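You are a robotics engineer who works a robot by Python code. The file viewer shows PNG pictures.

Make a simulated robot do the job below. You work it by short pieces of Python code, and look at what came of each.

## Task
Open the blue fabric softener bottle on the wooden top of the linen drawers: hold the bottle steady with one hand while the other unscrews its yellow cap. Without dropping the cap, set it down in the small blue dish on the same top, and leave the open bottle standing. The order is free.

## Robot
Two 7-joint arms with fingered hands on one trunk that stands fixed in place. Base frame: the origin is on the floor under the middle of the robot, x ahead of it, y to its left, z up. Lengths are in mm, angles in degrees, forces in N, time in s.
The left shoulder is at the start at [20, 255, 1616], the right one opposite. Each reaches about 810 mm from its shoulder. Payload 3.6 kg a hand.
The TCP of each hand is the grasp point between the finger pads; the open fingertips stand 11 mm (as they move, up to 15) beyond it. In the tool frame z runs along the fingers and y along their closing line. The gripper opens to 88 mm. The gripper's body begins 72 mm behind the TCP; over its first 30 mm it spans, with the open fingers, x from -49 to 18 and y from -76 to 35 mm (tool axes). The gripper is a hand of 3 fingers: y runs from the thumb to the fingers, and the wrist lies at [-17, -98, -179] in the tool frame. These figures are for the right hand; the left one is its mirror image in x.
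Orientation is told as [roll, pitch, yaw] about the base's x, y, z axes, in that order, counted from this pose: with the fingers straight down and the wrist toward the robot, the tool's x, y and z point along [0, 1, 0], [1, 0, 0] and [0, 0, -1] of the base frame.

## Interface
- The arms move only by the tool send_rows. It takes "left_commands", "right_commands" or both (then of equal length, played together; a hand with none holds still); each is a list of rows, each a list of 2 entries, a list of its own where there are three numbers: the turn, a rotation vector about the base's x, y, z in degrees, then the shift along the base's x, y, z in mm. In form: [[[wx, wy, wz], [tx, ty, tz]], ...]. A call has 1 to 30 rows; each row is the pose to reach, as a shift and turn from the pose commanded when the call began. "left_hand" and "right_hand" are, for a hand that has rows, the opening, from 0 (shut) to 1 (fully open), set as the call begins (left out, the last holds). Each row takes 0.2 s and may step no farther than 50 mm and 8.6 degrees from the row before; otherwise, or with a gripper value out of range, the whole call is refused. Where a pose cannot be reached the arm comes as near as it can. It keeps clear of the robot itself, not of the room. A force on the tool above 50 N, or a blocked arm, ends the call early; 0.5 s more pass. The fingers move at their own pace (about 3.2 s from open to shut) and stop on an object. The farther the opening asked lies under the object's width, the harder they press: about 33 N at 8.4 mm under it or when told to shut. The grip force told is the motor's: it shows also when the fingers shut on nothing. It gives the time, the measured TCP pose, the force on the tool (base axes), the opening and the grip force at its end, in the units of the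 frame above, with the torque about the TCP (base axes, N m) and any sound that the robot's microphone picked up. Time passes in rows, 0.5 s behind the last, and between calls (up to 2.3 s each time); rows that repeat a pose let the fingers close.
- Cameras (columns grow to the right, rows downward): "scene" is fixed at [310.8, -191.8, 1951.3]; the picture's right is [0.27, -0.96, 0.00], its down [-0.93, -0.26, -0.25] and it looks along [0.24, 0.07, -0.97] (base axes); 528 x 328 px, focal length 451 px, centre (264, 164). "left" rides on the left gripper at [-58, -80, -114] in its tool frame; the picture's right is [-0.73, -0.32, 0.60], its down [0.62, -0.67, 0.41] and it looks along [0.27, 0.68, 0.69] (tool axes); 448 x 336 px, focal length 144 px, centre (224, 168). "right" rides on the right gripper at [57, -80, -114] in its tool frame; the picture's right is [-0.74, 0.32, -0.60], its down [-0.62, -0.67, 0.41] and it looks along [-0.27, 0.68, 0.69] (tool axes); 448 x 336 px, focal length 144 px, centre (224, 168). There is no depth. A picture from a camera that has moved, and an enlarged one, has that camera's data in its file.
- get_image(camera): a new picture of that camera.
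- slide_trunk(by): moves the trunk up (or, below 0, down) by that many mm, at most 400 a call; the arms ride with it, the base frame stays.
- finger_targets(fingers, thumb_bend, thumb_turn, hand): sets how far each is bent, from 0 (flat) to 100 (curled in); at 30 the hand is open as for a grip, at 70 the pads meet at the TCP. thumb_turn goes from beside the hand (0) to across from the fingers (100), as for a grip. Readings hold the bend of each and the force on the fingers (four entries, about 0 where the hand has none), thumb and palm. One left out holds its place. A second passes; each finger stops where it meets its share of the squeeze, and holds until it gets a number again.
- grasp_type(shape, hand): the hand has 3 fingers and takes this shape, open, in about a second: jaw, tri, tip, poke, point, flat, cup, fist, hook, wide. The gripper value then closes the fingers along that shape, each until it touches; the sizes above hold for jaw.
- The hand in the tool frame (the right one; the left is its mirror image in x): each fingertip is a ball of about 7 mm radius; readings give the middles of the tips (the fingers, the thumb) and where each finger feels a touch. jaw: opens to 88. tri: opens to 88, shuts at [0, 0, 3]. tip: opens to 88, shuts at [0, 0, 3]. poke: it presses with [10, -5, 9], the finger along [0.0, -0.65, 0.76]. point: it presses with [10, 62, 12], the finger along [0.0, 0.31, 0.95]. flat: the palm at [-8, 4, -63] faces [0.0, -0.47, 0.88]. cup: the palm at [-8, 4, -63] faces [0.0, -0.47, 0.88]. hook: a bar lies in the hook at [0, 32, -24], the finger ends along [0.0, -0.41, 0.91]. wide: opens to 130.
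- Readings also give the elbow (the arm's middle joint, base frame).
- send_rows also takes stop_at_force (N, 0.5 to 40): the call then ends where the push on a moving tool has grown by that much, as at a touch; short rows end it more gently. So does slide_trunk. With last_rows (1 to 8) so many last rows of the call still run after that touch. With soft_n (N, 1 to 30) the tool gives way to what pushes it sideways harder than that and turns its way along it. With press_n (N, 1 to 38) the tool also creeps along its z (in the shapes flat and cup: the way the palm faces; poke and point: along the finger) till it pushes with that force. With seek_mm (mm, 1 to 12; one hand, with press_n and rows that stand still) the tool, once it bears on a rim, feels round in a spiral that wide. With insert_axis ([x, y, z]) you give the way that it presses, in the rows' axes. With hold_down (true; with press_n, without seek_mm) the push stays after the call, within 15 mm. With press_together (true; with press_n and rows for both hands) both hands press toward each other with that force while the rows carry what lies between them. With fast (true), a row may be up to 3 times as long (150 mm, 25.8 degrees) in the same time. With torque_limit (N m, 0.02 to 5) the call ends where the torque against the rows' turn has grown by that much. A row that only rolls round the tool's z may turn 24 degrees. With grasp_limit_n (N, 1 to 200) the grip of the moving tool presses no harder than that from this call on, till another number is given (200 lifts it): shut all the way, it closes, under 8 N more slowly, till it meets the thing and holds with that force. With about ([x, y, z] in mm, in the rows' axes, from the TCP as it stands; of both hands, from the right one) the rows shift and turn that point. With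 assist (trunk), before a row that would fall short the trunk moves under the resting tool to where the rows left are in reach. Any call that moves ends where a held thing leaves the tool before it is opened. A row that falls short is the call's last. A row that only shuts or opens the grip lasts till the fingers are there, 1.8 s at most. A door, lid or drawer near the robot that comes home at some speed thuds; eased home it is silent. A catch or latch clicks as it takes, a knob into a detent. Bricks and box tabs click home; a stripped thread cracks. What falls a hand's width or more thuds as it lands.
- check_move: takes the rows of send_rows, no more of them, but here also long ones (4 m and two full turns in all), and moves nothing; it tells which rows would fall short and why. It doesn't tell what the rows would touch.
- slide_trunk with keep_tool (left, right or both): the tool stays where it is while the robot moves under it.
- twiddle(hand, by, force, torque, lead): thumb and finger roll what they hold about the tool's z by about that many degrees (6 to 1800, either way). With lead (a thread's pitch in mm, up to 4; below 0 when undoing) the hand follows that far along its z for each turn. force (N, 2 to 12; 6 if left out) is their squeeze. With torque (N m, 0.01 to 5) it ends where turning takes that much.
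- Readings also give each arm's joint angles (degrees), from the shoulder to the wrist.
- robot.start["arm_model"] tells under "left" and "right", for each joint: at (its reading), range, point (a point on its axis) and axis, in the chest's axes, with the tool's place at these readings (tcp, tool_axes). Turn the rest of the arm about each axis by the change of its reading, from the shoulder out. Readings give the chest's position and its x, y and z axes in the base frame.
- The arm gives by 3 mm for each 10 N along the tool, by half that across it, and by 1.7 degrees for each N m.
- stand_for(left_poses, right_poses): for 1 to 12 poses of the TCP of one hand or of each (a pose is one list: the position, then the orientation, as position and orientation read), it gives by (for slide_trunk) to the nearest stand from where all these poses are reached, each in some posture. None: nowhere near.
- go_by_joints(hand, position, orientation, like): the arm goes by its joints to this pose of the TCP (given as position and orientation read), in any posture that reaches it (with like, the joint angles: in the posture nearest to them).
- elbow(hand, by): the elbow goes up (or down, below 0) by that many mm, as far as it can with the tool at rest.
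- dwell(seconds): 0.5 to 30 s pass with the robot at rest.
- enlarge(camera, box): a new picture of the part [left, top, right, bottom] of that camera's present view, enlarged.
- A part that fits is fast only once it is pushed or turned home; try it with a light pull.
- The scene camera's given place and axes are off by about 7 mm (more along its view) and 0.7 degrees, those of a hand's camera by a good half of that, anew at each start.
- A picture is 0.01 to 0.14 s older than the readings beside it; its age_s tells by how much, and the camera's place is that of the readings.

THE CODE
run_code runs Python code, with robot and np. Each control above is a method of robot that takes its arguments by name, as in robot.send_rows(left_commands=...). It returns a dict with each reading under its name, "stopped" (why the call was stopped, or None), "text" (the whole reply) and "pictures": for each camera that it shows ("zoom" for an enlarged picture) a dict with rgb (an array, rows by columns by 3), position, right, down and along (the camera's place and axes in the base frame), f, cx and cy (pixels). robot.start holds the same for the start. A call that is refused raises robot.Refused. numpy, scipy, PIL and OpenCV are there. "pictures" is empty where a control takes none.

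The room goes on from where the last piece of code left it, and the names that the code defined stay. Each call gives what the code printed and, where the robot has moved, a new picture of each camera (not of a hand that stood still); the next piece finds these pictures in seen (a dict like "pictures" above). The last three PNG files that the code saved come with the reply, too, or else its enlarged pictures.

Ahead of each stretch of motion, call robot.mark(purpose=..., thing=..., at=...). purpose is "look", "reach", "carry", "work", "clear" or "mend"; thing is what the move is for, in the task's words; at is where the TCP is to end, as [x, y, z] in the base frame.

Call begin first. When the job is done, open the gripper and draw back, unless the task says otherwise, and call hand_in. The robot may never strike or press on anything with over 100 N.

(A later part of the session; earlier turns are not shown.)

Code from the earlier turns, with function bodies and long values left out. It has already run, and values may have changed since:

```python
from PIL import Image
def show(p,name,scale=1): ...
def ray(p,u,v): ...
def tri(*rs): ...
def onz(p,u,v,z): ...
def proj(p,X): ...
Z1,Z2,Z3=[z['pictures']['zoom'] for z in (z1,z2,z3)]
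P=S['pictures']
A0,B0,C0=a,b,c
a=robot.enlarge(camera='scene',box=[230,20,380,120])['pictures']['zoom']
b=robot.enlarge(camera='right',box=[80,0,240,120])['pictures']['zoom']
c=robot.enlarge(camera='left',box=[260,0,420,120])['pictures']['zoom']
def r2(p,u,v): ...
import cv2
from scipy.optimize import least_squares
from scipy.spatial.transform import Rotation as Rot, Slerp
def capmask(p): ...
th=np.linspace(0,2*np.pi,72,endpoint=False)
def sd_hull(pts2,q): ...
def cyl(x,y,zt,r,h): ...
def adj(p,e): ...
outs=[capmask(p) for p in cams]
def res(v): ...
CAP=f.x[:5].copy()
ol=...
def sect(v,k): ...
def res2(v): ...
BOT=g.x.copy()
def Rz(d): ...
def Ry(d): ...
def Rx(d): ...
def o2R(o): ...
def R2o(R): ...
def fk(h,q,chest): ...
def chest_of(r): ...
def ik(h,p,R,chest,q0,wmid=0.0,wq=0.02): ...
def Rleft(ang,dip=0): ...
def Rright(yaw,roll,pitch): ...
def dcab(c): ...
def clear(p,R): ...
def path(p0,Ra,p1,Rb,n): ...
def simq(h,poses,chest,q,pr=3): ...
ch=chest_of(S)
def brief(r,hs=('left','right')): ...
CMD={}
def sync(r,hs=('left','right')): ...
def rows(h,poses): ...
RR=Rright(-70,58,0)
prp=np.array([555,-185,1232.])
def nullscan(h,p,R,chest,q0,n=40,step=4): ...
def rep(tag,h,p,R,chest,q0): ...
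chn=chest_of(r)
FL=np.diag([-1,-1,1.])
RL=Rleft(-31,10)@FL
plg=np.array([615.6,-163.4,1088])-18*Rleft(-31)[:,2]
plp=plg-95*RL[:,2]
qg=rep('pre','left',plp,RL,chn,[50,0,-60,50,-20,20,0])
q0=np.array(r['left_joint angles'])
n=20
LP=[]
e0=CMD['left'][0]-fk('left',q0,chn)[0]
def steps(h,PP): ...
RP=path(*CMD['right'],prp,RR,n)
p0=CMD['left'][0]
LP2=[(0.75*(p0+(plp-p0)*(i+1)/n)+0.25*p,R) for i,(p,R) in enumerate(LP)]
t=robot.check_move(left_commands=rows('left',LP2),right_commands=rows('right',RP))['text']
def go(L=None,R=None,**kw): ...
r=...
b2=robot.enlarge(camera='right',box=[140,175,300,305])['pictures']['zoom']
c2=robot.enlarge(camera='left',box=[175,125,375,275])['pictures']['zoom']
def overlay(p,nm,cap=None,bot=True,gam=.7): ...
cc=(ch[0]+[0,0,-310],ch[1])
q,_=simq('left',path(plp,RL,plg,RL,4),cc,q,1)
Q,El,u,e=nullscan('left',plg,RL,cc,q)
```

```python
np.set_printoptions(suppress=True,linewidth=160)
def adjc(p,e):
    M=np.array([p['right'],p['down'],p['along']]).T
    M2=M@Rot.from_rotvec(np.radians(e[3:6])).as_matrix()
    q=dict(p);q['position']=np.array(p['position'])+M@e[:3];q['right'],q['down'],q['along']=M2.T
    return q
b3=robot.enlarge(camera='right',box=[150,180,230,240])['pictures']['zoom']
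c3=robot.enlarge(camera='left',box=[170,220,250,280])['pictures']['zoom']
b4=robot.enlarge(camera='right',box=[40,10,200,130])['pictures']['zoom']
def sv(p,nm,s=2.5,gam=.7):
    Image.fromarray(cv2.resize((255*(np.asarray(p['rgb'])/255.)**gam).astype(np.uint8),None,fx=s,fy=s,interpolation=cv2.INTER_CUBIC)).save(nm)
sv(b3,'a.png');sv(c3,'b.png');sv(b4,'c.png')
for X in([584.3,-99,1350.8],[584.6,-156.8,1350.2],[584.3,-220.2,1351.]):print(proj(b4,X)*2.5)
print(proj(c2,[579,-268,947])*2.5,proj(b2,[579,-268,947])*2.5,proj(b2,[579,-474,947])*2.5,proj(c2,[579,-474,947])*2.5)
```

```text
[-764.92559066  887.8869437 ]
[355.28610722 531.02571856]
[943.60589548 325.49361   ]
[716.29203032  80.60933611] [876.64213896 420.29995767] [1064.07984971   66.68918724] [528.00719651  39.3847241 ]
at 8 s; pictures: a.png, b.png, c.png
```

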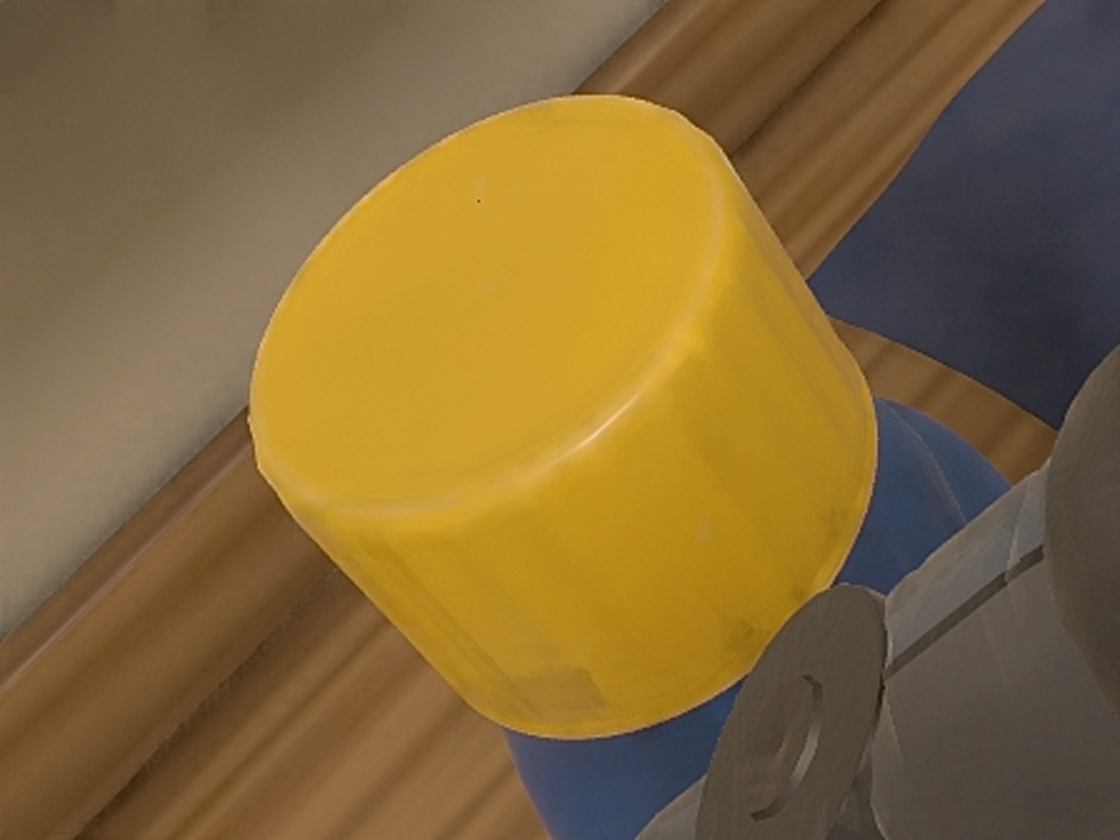

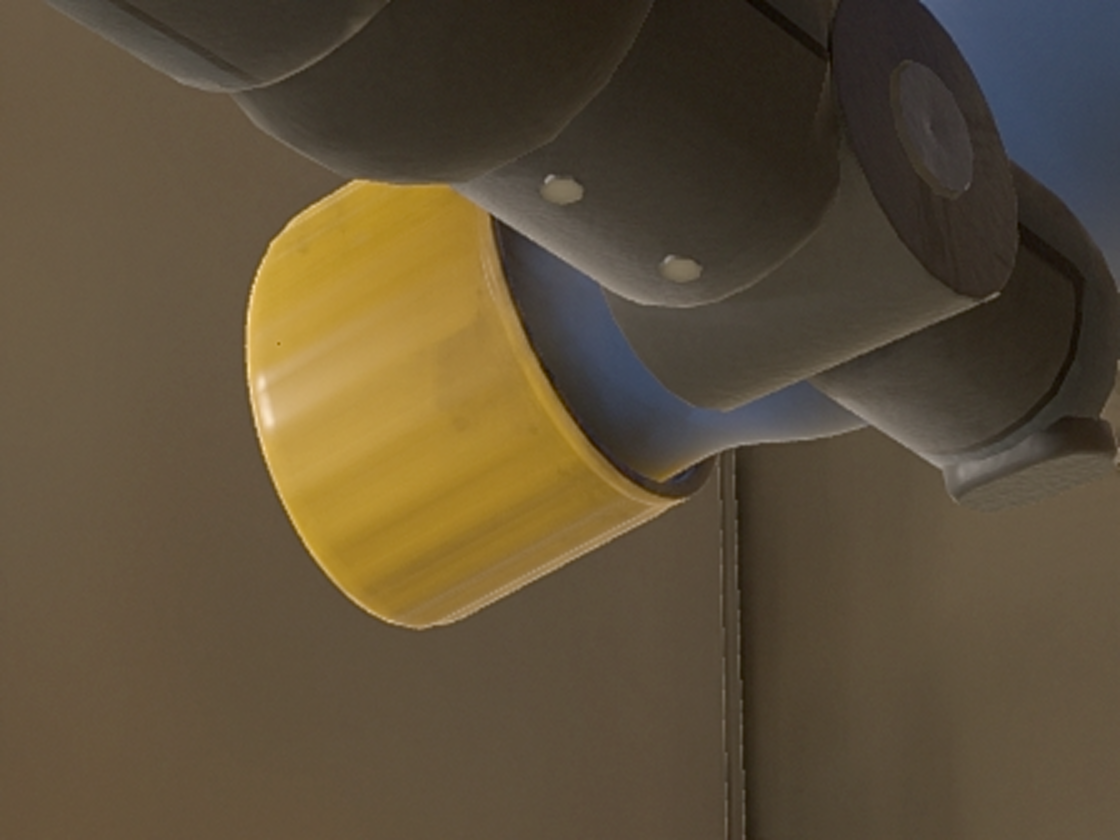

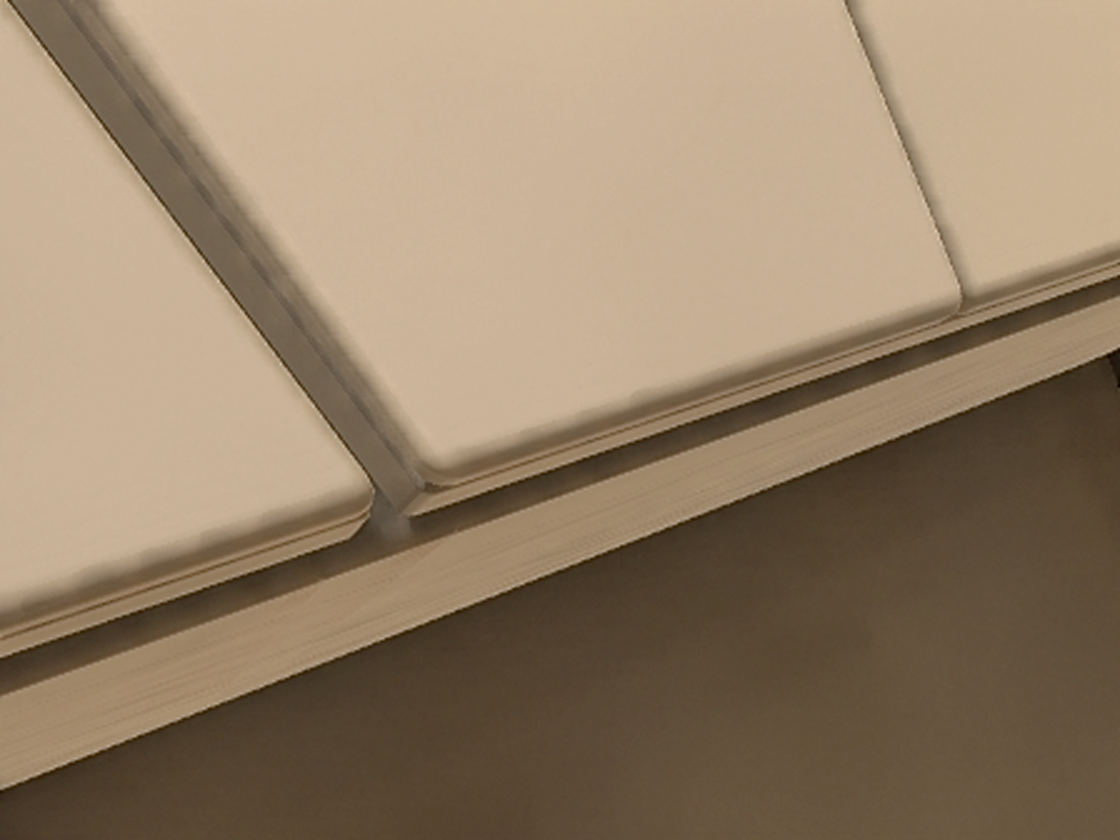

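```python
def cyl(x,y,zt,r,h):
    c=lambda rr,z:np.stack([x+rr*np.cos(th),y+rr*np.sin(th),0*th+z],1)
    return np.vstack([c(r-2.5,zt),c(r-1,zt-.6),c(r-.4,zt-2.2),c(r,zt-h)])
o_b3=np.array([(250,410),(262,345),(300,280),(370,195),(450,137),(530,103),(600,94),(660,105),(710,137),(760,212),(830,316),(872,390),(878,450),(865,520),(700,700),(640,730),(570,740),(500,727),(400,635),(320,548),(262,475)])/2.5
o_c3=np.array([(340,187),(290,220),(260,265),(247,330),(252,400),(275,475),(315,555),(365,608),(420,628),(470,615),(570,562),(670,508)])/2.5
capobs=[(0,A0,outs[0],1.5),(1,B0,outs[1],1.5),(2,C0,outs[2],1.5),(1,b3,o_b3,2.0),(2,c3,o_c3,1.5)]
rimobs=np.array([(495,225),(510,290),(545,365),(590,440),(630,478),(675,497)])/2.5
PT=[[(0,a,199/2,366/2),(1,b,101/2,215/2),(2,c,245/2,462/2)],
[(0,a,452/2,434/2),(1,b,301/2,392/2),(2,c,447/2,285/2),(1,b4,370/2.5,497/2.5)],
[(0,a,732/2,506/2),(1,b,488/2,557/2),(2,c,711/2,51/2),(1,b4,962/2.5,305/2.5)],
[(0,Z1,124,134),(1,Z2,117,121),(2,Z3,123,274)],
[(0,Z1,463,301),(1,P['right'],142.4,190.4),(2,Z3,381,159),(1,b2,892/2.5,420/2.5),(2,c2,682/2.5,67/2.5)],
[(0,P['scene'],414,197),(1,P['right'],184.8,218.8),(2,c2,510/2.5,28/2.5)]]
X0=np.concatenate([tri(*[ray(*o[1:]) for o in pt])[0] for pt in PT])
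def res(v):
    E=v[5:23].reshape(3,6);X=v[23:].reshape(-1,3);r=[]
    for i,p,o,s in capobs: r+=list(sd_hull(proj(adjc(p,E[i]),cyl(*v[:5])),o)/s)
    r+=list(sd_hull(proj(adjc(c3,E[2]),cyl(*v[:5])[-72:]),rimobs)/1.5)
    for i in range(3):
        s=1 if i==0 else .55
        r+=list(E[i,:3]/(np.array([4,4,7])*s))+list(E[i,3:]/(.45*s))
    for j,pt in enumerate(PT):
        for i,p,u,w in pt: r+=list((proj(adjc(p,E[i]),X[j])-[u,w])/(1.0 if p['f']>200 else .6))
    return np.array(r)
f=least_squares(res,np.r_[CAP,np.zeros(18),X0],loss='soft_l1')
print(f.x[:5].round(1),f.cost);E=f.x[5:23].reshape(3,6);print(E.round(2));print(f.x[23:].reshape(-1,3).round(1));print(f.fun[-44:].round(1))
print('sd',np.sqrt(np.diag(np.linalg.inv(f.jac.T@f.jac)))[:5].round(1))
CAP=f.x[:5].copy();ZT=f.x[23:].reshape(-1,3)[4,2]-1
o_c2=np.array([(258,480),(290,428),(350,382),(420,345),(500,315),(560,282),(620,228),(700,168),(780,120),(860,80),(900,73),(960,95),(1020,145),(1060,210),(1070,260),(1055,325),(1020,372),(930,418),(850,462),(780,495),(700,522),(640,565),(580,608),(500,648),(440,670)])/2.5
o_b2=np.array([(340,375),(360,420),(385,450),(425,570),(470,632),(530,685),(580,730),(620,780),(690,802),(750,780),(783,725),(780,650),(750,570),(710,485),(680,428),(570,250),(530,220)])/2.5
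camsA=[adjc(A0,E[0]),adjc(B0,E[1]),adjc(C0,E[2]),adjc(b2,E[1]),adjc(c2,E[2])];ol5=ol+[o_b2,o_c2]
zs=np.linspace(ZT+3,CAP[2]-CAP[4],25)
def res2(v):
    r=[];SS=[sect(v,k) for k in range(25)]
    for i in range(5):
        pj=[proj(camsA[i],s) for s in SS]
        r+=list(np.min([sd_hull(np.vstack(pj[k:k+2]),ol5[i]) for k in range(24)],0))
    r+=list(np.diff(v[2:27],2)*.15)+list(np.diff(v[27:52],2)*.4)+[(v[26]-20)*.3,(v[51]-20)*.3]
    return np.array(r)
g=least_squares(res2,BOT,max_nfev=15);BOT=g.x.copy()
print(g.cost,g.x[:2]);print(np.c_[zs,g.x[2:27],g.x[27:]].round(1))
overlay(camsA[3],'b.png');overlay(camsA[4],'c.png')
```

```text
[ 609.7 -163.8 1214.8   24.4   35.3] 33.81888145200476
[[-0.24 -5.15 -5.55 -0.77 -0.19 -0.98]
 [ 0.84  3.17 -0.98  0.25 -0.35  0.25]
 [ 2.98  3.89 -4.31 -0.02  0.43 -0.14]]
[[ 579.7  -99.1 1351.1]
 [ 580.2 -156.9 1350.7]
 [ 580.6 -220.7 1351. ]
 [ 618.5   22.4  978.4]
 [ 573.3 -268.2  949.9]
 [ 572.  -465.8  949.4]]
[ 0.3 -0.6 -1.   0.4  0.  -0.2 -0.4 -0.9 -1.5 -0.5  0.  -0.6  0.5  0.   0.   0.3  0.3 -0.1 -1.6  0.4  0.8 -0.7 -0.   1.1  0.3 -0.2 -1.1 -0.3  0.3 -1.6 -0.4
  0.7 -1.6  0.4  1.4 -0.2 -0.5 -0.7 -1.6 -0.   1.   1.2  0.1  0.3]
sd [1.1 1.4 1.8 0.1 0.3]
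125.34879224737941 [-29.10038617   2.63664835]
[[ 951.9   49.9   30.8]
 [ 961.4   57.4   33.8]
 [ 970.9   57.7   32.6]
 [ 980.4   57.1   32. ]
 [ 989.9   57.5   33.6]
 [ 999.3   56.6   32.5]
 [1008.8   55.9   34. ]
 [1018.3   52.5   32.5]
 [1027.8   50.4   30.4]
 [1037.3   48.6   28.8]
 [1046.7   47.4   28.3]
 [1056.2   48.1   29.2]
 [1065.7   51.7   31.4]
 [1075.2   55.3   33.4]
 [1084.7   53.8   32.5]
 [1094.1   56.4   32.5]
 [1103.6   56.6   33. ]
 [1113.1   56.3   32.1]
 [1122.6   53.4   31.5]
 [1132.1   47.9   28.5]
 [1141.6   40.    25.7]
 [1151.    34.9   25.5]
 [1160.5   26.9   25.5]
 [1170.    21.9   24.4]
 [1179.5   19.4   22.1]]
at 8 s; pictures: b.png, c.png
```

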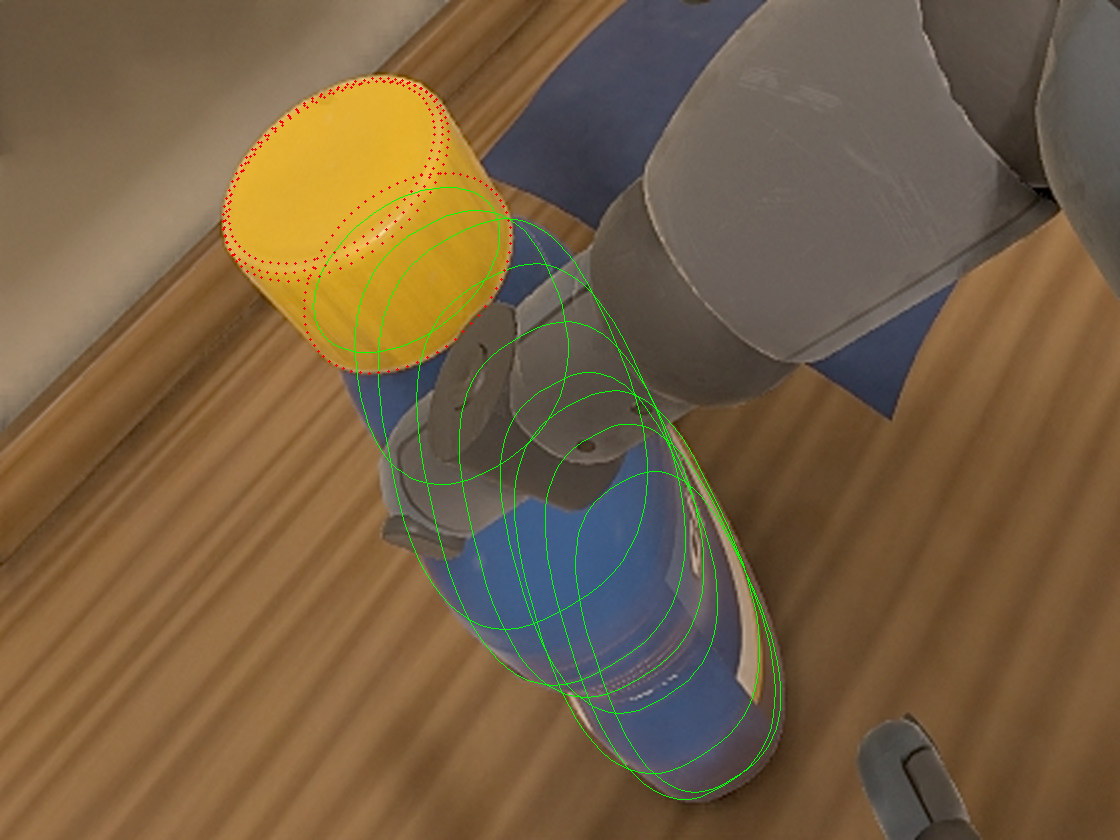

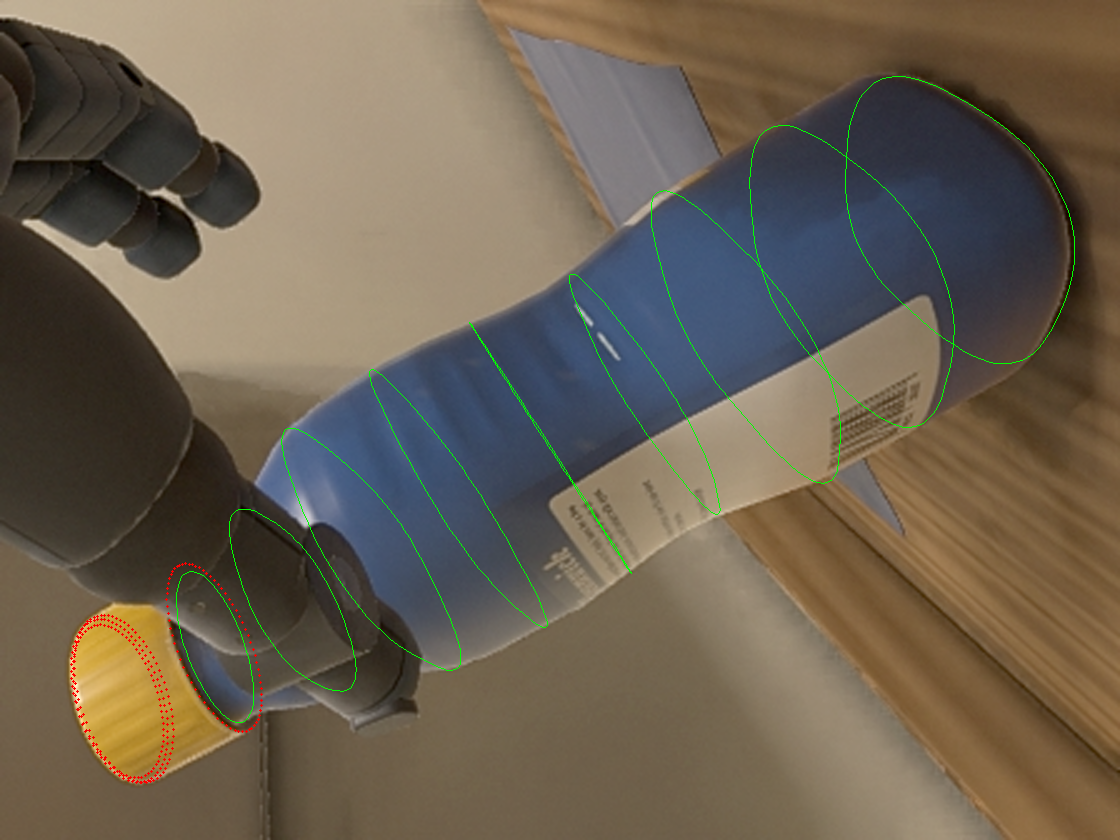

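```python
def dcab(c):
    d=np.hypot(max(579-c[0],0),max(1349-c[2],0))
    k=np.linalg.norm(c-np.array([560,-127,1424]))-22
    return min(d,k)
RL=Rleft(-29.5,8)@FL;plg=np.array([CAP[0],CAP[1],1096])-15*Rleft(-29.5)[:,2]
robot.mark(purpose='reach',thing='blue fabric softener bottle',at=plg.round().tolist())
r=robot.slide_trunk(by=-180,keep_tool='both');brief(r);sync(r)
if not r['stopped']:
    LP=path(*CMD['left'],plg-60*RL[:,2],RL,3)+path(plg-60*RL[:,2],RL,plg,RL,6)
    t=robot.check_move(left_commands=rows('left',LP))['text'];print(t)
    if t.startswith('every row'): r=go(L=LP,stop_at_force=4)
```

```text
t 11.7 stopped None chest [18.1, -1.3, 1314.7] [ 0.999  0.    -0.04 ]
  left p [519.3, -108.9, 1106.0] o [80.0, -0.3, -120.8] F [0.3, 0.2, -0.2] M [-0.04, -0.01, 0.02] w 87.6 g 0.0
     q [55.3, 17.4, -71.4, 92.5, -120.1, 14.0, 91.3] elbow [283.5, 321.3, 1140.7] ff [0.0, 0.0, 0.0, 0.0, 0.0, 0.1]
  right p [552.3, -186.4, 1233.1] o [58.0, 0.0, -69.6] F [-1.0, -0.1, 1.1] M [-0.01, 0.01, 0.01] w 87.5 g 0.1
     q [39.9, 7.0, -26.4, 121.1, -23.1, -103.2, 102.0] elbow [245.0, -277.8, 1087.5] ff [0.0, 0.1, 0.0, 0.0, 0.1, 0.0]
  * stops so far 1
every row is in reach
left fingertips at the last pose, as now bent (base frame): [[573.0, -201.0, 1085.0], [575.0, -202.0, 1105.0], [623.0, -112.0, 1096.0]]
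t 16.1 stopped None chest [18.3, -1.7, 1314.7] [ 0.999  0.    -0.04 ]
  left p [598.1, -156.8, 1095.8] o [82.1, 0.2, -119.8] F [0.2, 1.0, -0.3] M [-0.01, 0.03, 0.01] w 87.6 g 0.2
     q [81.7, 1.9, -109.5, 62.0, -108.1, -16.8, 111.1] elbow [340.0, 240.1, 1248.9] ff [0.0, 0.0, 0.0, 0.0, 0.0, 0.0]
  right p [551.3, -185.1, 1232.0] o [57.8, -0.1, -69.6] F [0.3, 0.8, 0.0] M [-0.01, 0.01, -0.01] w 87.5 g 0.0
     q [39.8, 7.0, -26.4, 121.2, -23.2, -103.1, 102.1] elbow [246.1, -280.0, 1085.6] ff [0.0, 0.0, 0.1, 0.1, 0.0, 0.0]
  * left joints allow a turn about the tool's z of [150.0, -120.0]
  * stops so far 1
at 16 s; pictures: scene, left
```

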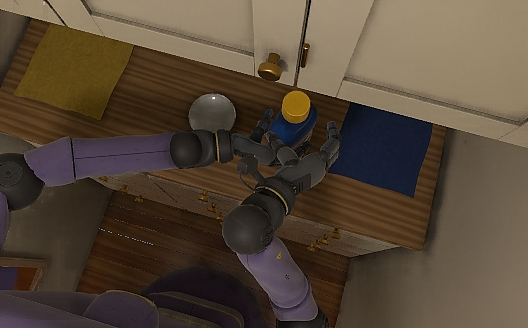

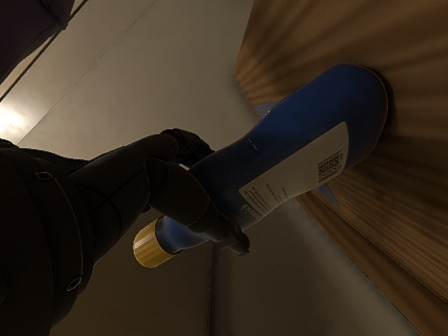

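```python
a5=robot.enlarge(camera='scene',box=[235,80,345,170])['pictures']['zoom']
b5=robot.enlarge(camera='right',box=[140,175,300,305])['pictures']['zoom']
c5=robot.enlarge(camera='left',box=[115,55,405,275])['pictures']['zoom']
overlay(adjc(a5,E[0]),'a.png');overlay(adjc(b5,E[1]),'b.png');overlay(adjc(c5,E[2]),'c.png')
```

```text
at 16 s; pictures: a.png, b.png, c.png
```

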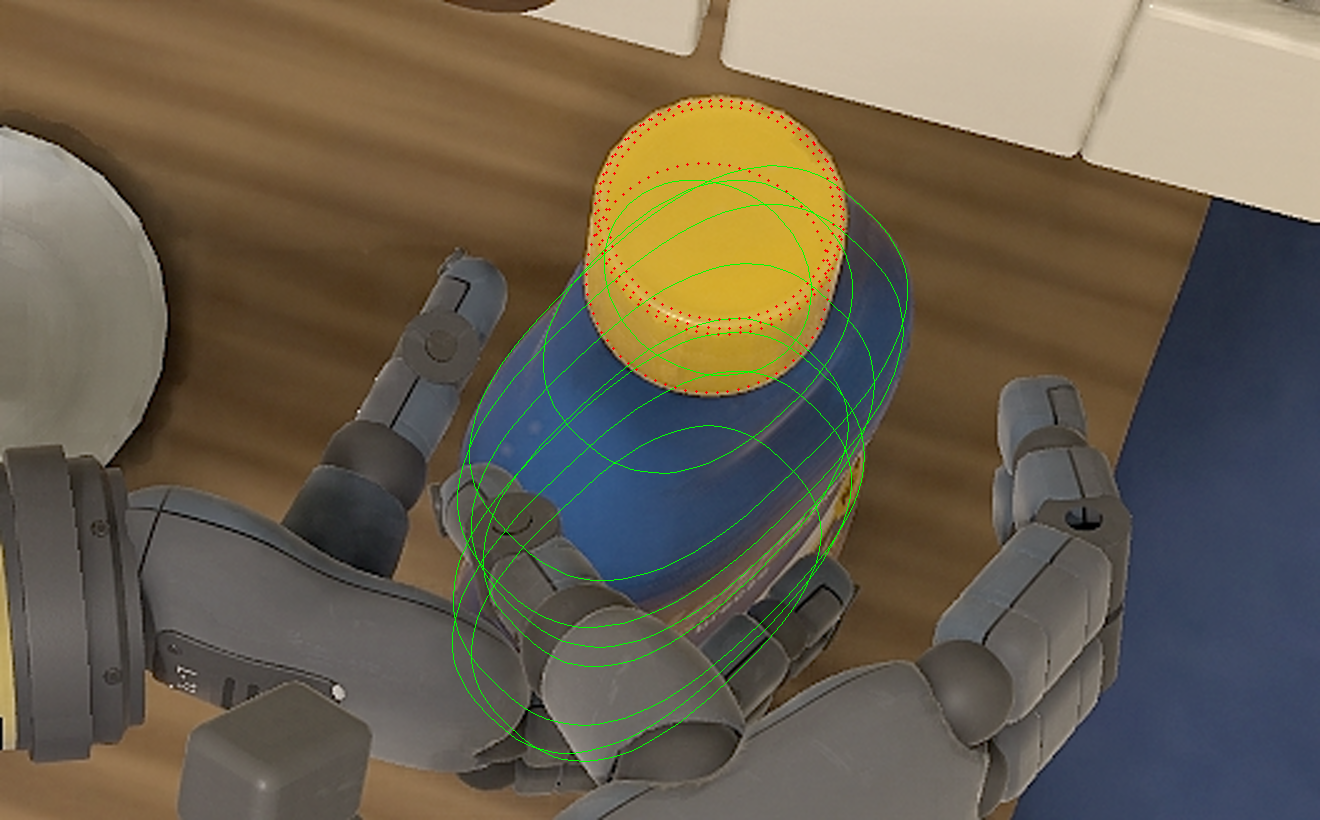

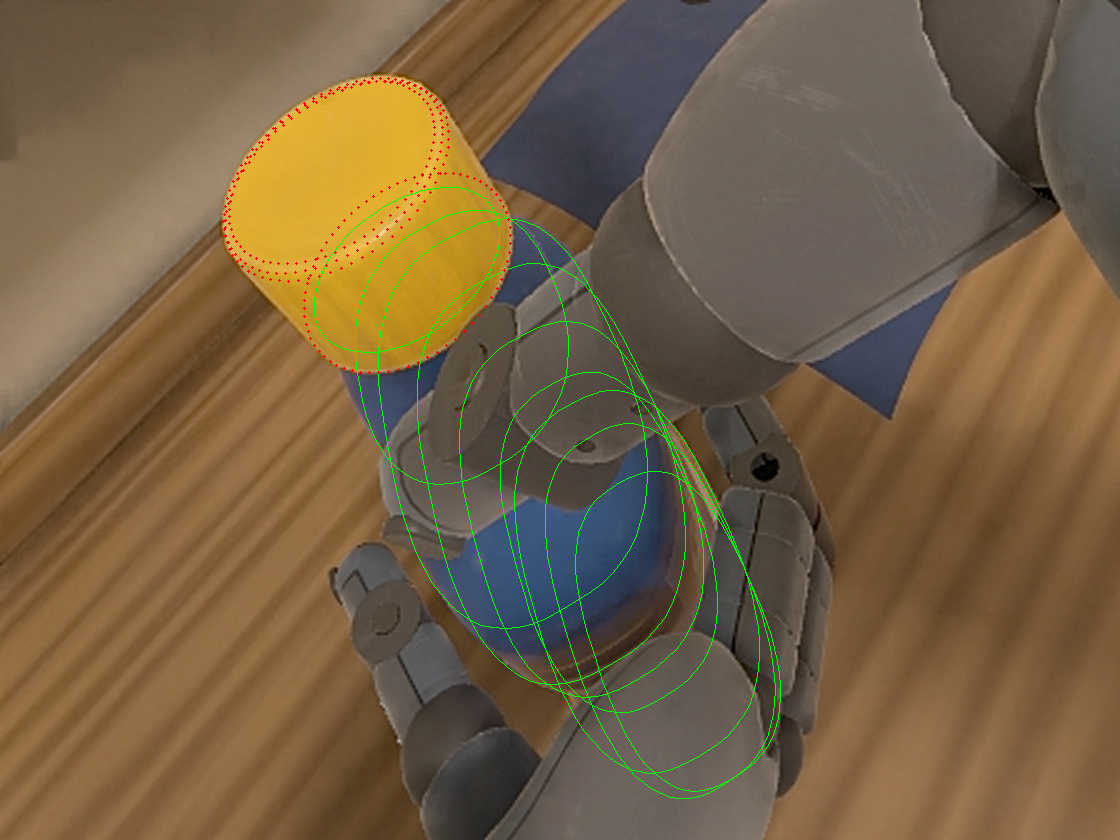

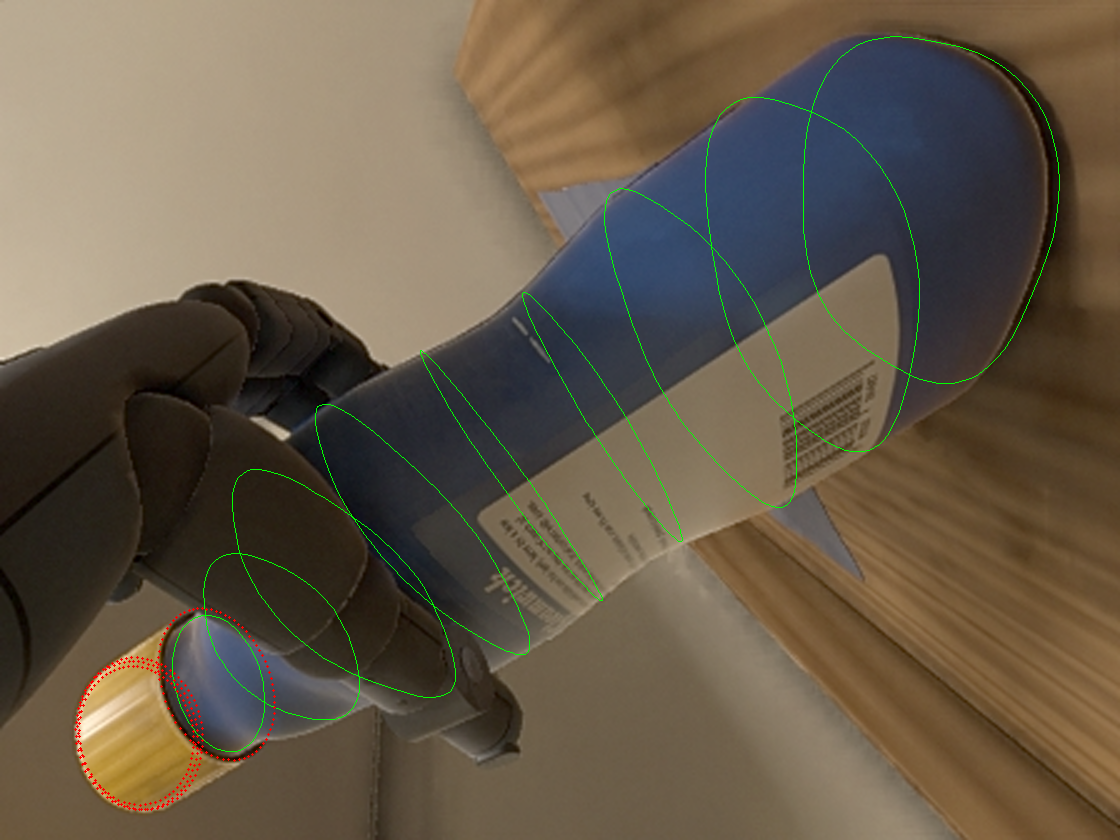

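```python
robot.mark(purpose='work',thing='hold the blue fabric softener bottle steady',at=plg.round().tolist())
pl2=plg+1.0*RL[:,1]
r=go(L=[(pl2,RL)]*5,left_hand=0.5);print(r['left_fingertips'])
a5=robot.enlarge(camera='scene',box=[235,80,345,170])['pictures']['zoom']
b5=robot.enlarge(camera='right',box=[140,175,300,305])['pictures']['zoom']
c5=robot.enlarge(camera='left',box=[115,55,405,275])['pictures']['zoom']
overlay(adjc(a5,E[0]),'a.png');overlay(adjc(b5,E[1]),'b.png');overlay(adjc(c5,E[2]),'c.png')
```

```text
t 17.8 stopped None chest [18.2, -1.4, 1314.7] [ 0.999  0.    -0.04 ]
  left p [597.3, -155.6, 1095.8] o [82.1, 0.2, -119.7] F [-0.7, 1.7, 0.9] M [0.06, -0.02, 0.02] w 55.7 g 32.8
     q [81.3, 2.1, -108.8, 62.4, -107.7, -16.1, 109.9] elbow [339.3, 238.6, 1248.2] ff [14.6, 16.2, 0.0, 0.0, 32.3, 0.0]
  right p [551.3, -184.8, 1232.0] o [57.8, -0.1, -69.6] F [0.3, 0.5, -0.3] M [-0.02, 0.0, -0.01] w 87.5 g 0.0
     q [39.8, 7.0, -26.4, 121.1, -23.2, -103.1, 102.1] elbow [246.1, -280.0, 1085.6] ff [0.0, 0.1, 0.0, 0.0, 0.0, 0.0]
  * left_mean force [-0.21, 0.79, -0.03]
  * left_touch [[-10.1, 32.3, 3.6], [10.4, 31.7, 4.3], [0.1, -30.9, 2.7]]
  * right_mean force [-0.13, -0.22, -0.02]
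  * left joints allow a turn about the tool's z of [150.0, -120.0]
  * stops so far 1
[[-10.0, 37.4, 4.1], [10.0, 37.2, 4.9], [0.6, -35.3, 3.1]]
at 18 s; pictures: scene, left, a.png, b.png, c.png
```

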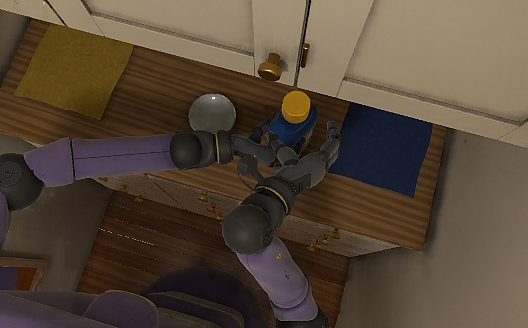

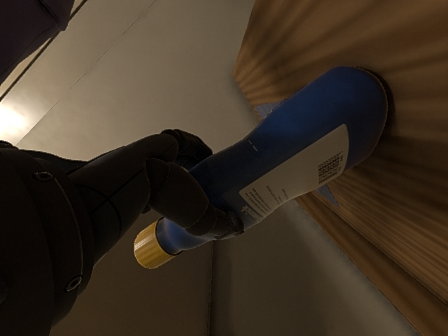

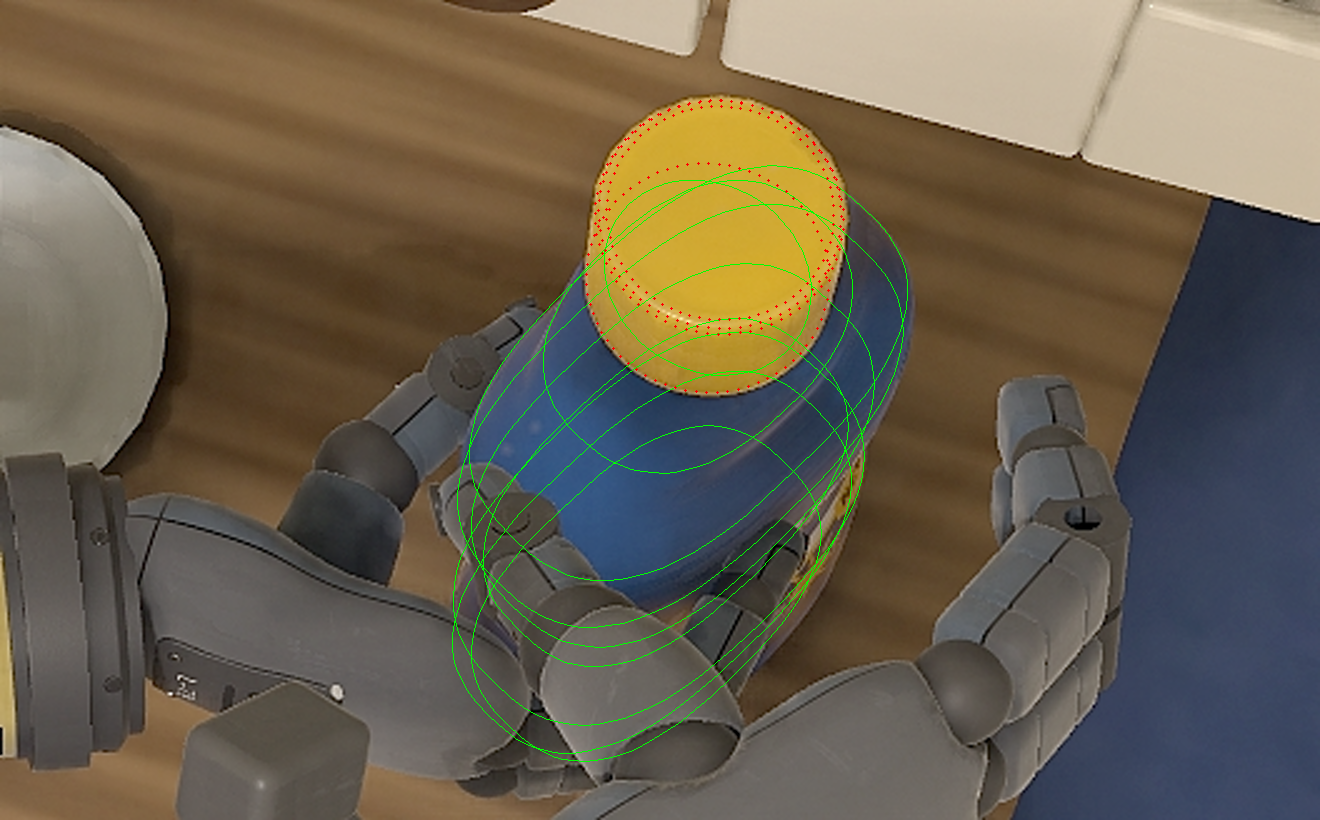

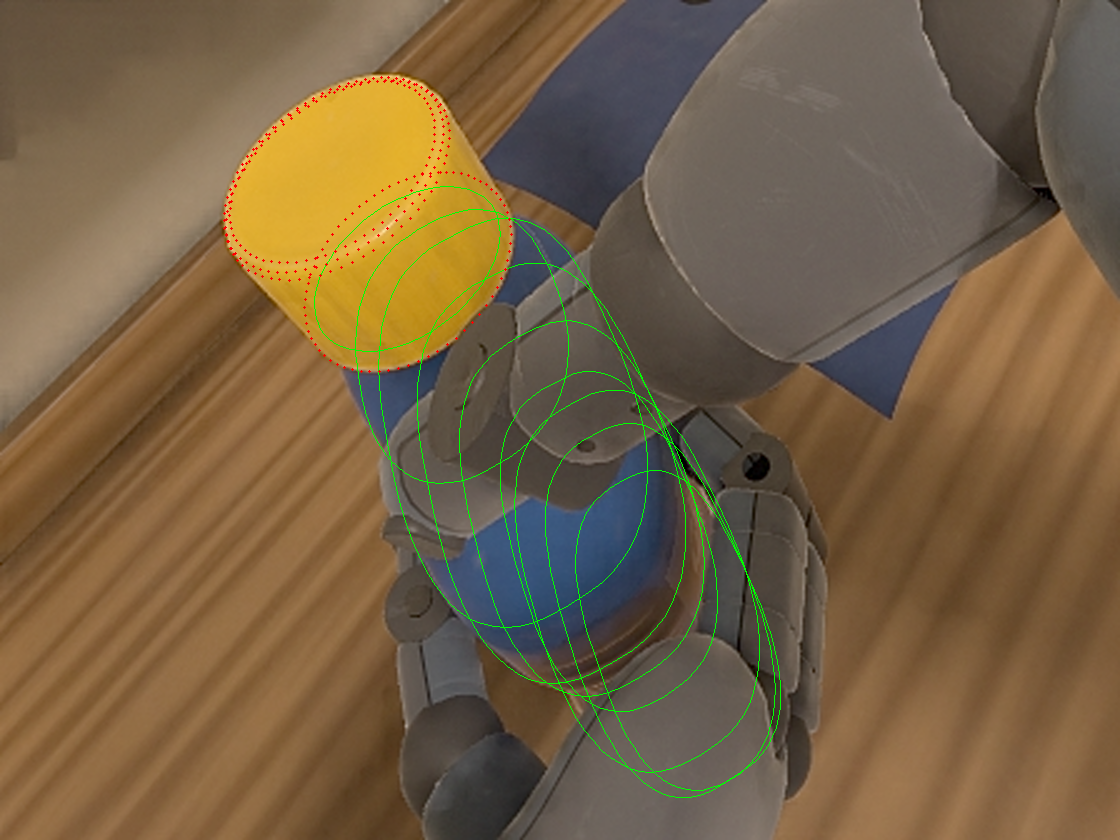

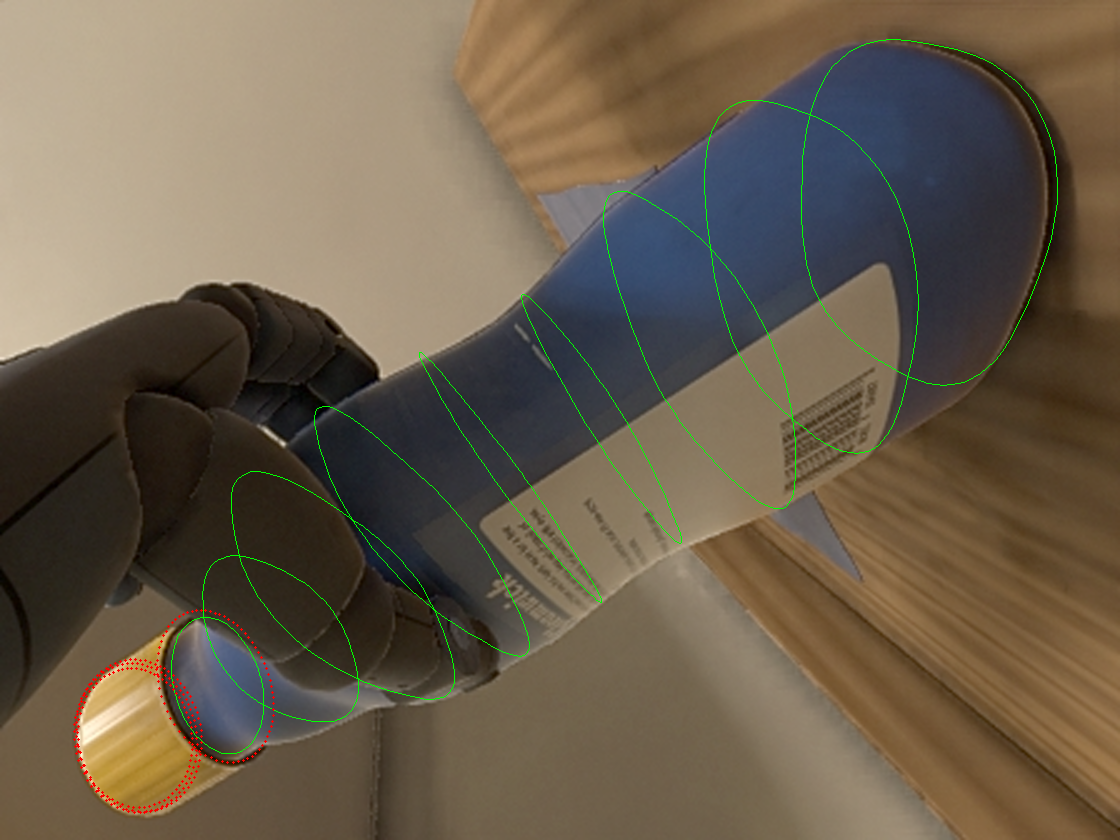

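```python
AX=np.array([610.0,-163.9]);ROLL=58
def gp(yaw,z):
    R=Rright(yaw,ROLL,0);return np.array([AX[0],AX[1],z])-R@np.array([0,0,4.5]),R
ZG=1199
RP=path(*CMD['right'],*gp(-95,ZG),7)
print([round(clear(*x)) for x in RP],[round(clear(*gp(y,ZG+5))) for y in range(-100,21,10)])
t=robot.check_move(right_commands=rows('right',RP+[gp(y,ZG) for y in np.linspace(-95,12,15)[1:]]))['text'];print(t)
if t.startswith('every row'):
    robot.mark(purpose='reach',thing='yellow cap',at=RP[-1][0].round().tolist())
    r=go(R=RP,right_hand=0.85);print(r['right_fingertips'])
    a5=robot.enlarge(camera='scene',box=[235,80,345,170])['pictures']['zoom']
    b5=robot.enlarge(camera='right',box=[170,130,330,270])['pictures']['zoom']
    c5=robot.enlarge(camera='left',box=[105,205,215,295])['pictures']['zoom']
    overlay(adjc(a5,E[0]),'a.png',bot=False);overlay(adjc(b5,E[1]),'b.png',bot=False);overlay(adjc(c5,E[2]),'c.png',bot=False)
```

```text
[82, 77, 70, 59, 48, 38, 29] [20, 33, 45, 55, 63, 68, 69, 67, 62, 54, 43, 31, 18]
every row is in reach
right fingertips at the last pose, as now bent (base frame): [[660.0, -148.0, 1207.0], [662.0, -159.0, 1190.0], [560.0, -176.0, 1200.0]]
t 19.7 stopped None chest [19.1, 0.5, 1314.1] [ 0.999 -0.    -0.041]
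  left p [597.3, -155.9, 1095.9] o [82.1, 0.3, -119.8] F [-0.5, 2.0, 0.8] M [0.06, -0.04, 0.01] w 55.7 g 33.5
     q [81.3, 2.1, -108.7, 62.5, -107.7, -16.1, 109.9] elbow [339.3, 238.6, 1248.2] ff [15.0, 16.2, 0.0, 0.1, 32.2, 0.0]
  right p [608.0, -163.8, 1200.9] o [58.0, -0.1, -95.3] F [0.5, -0.8, 0.5] M [0.0, -0.01, -0.01] w 74.4 g 0.0
     q [49.7, -3.2, -35.5, 90.0, -42.0, -108.7, 124.9] elbow [279.2, -219.0, 1124.9] ff [0.1, 0.0, 0.1, 0.0, 0.0, 0.0]
  * left_touch [[-10.9, 32.5, 3.6], [10.4, 32.3, 4.3], [0.2, -30.5, 2.1]]
  * right joints allow a turn about the tool's z of [70.0, -190.0]
  * stops so far 1
[[10.1, 44.7, 4.2], [-10.0, 44.8, 3.8], [-0.1, -44.9, 2.2]]
at 20 s; pictures: scene, right, a.png, b.png, c.png
```

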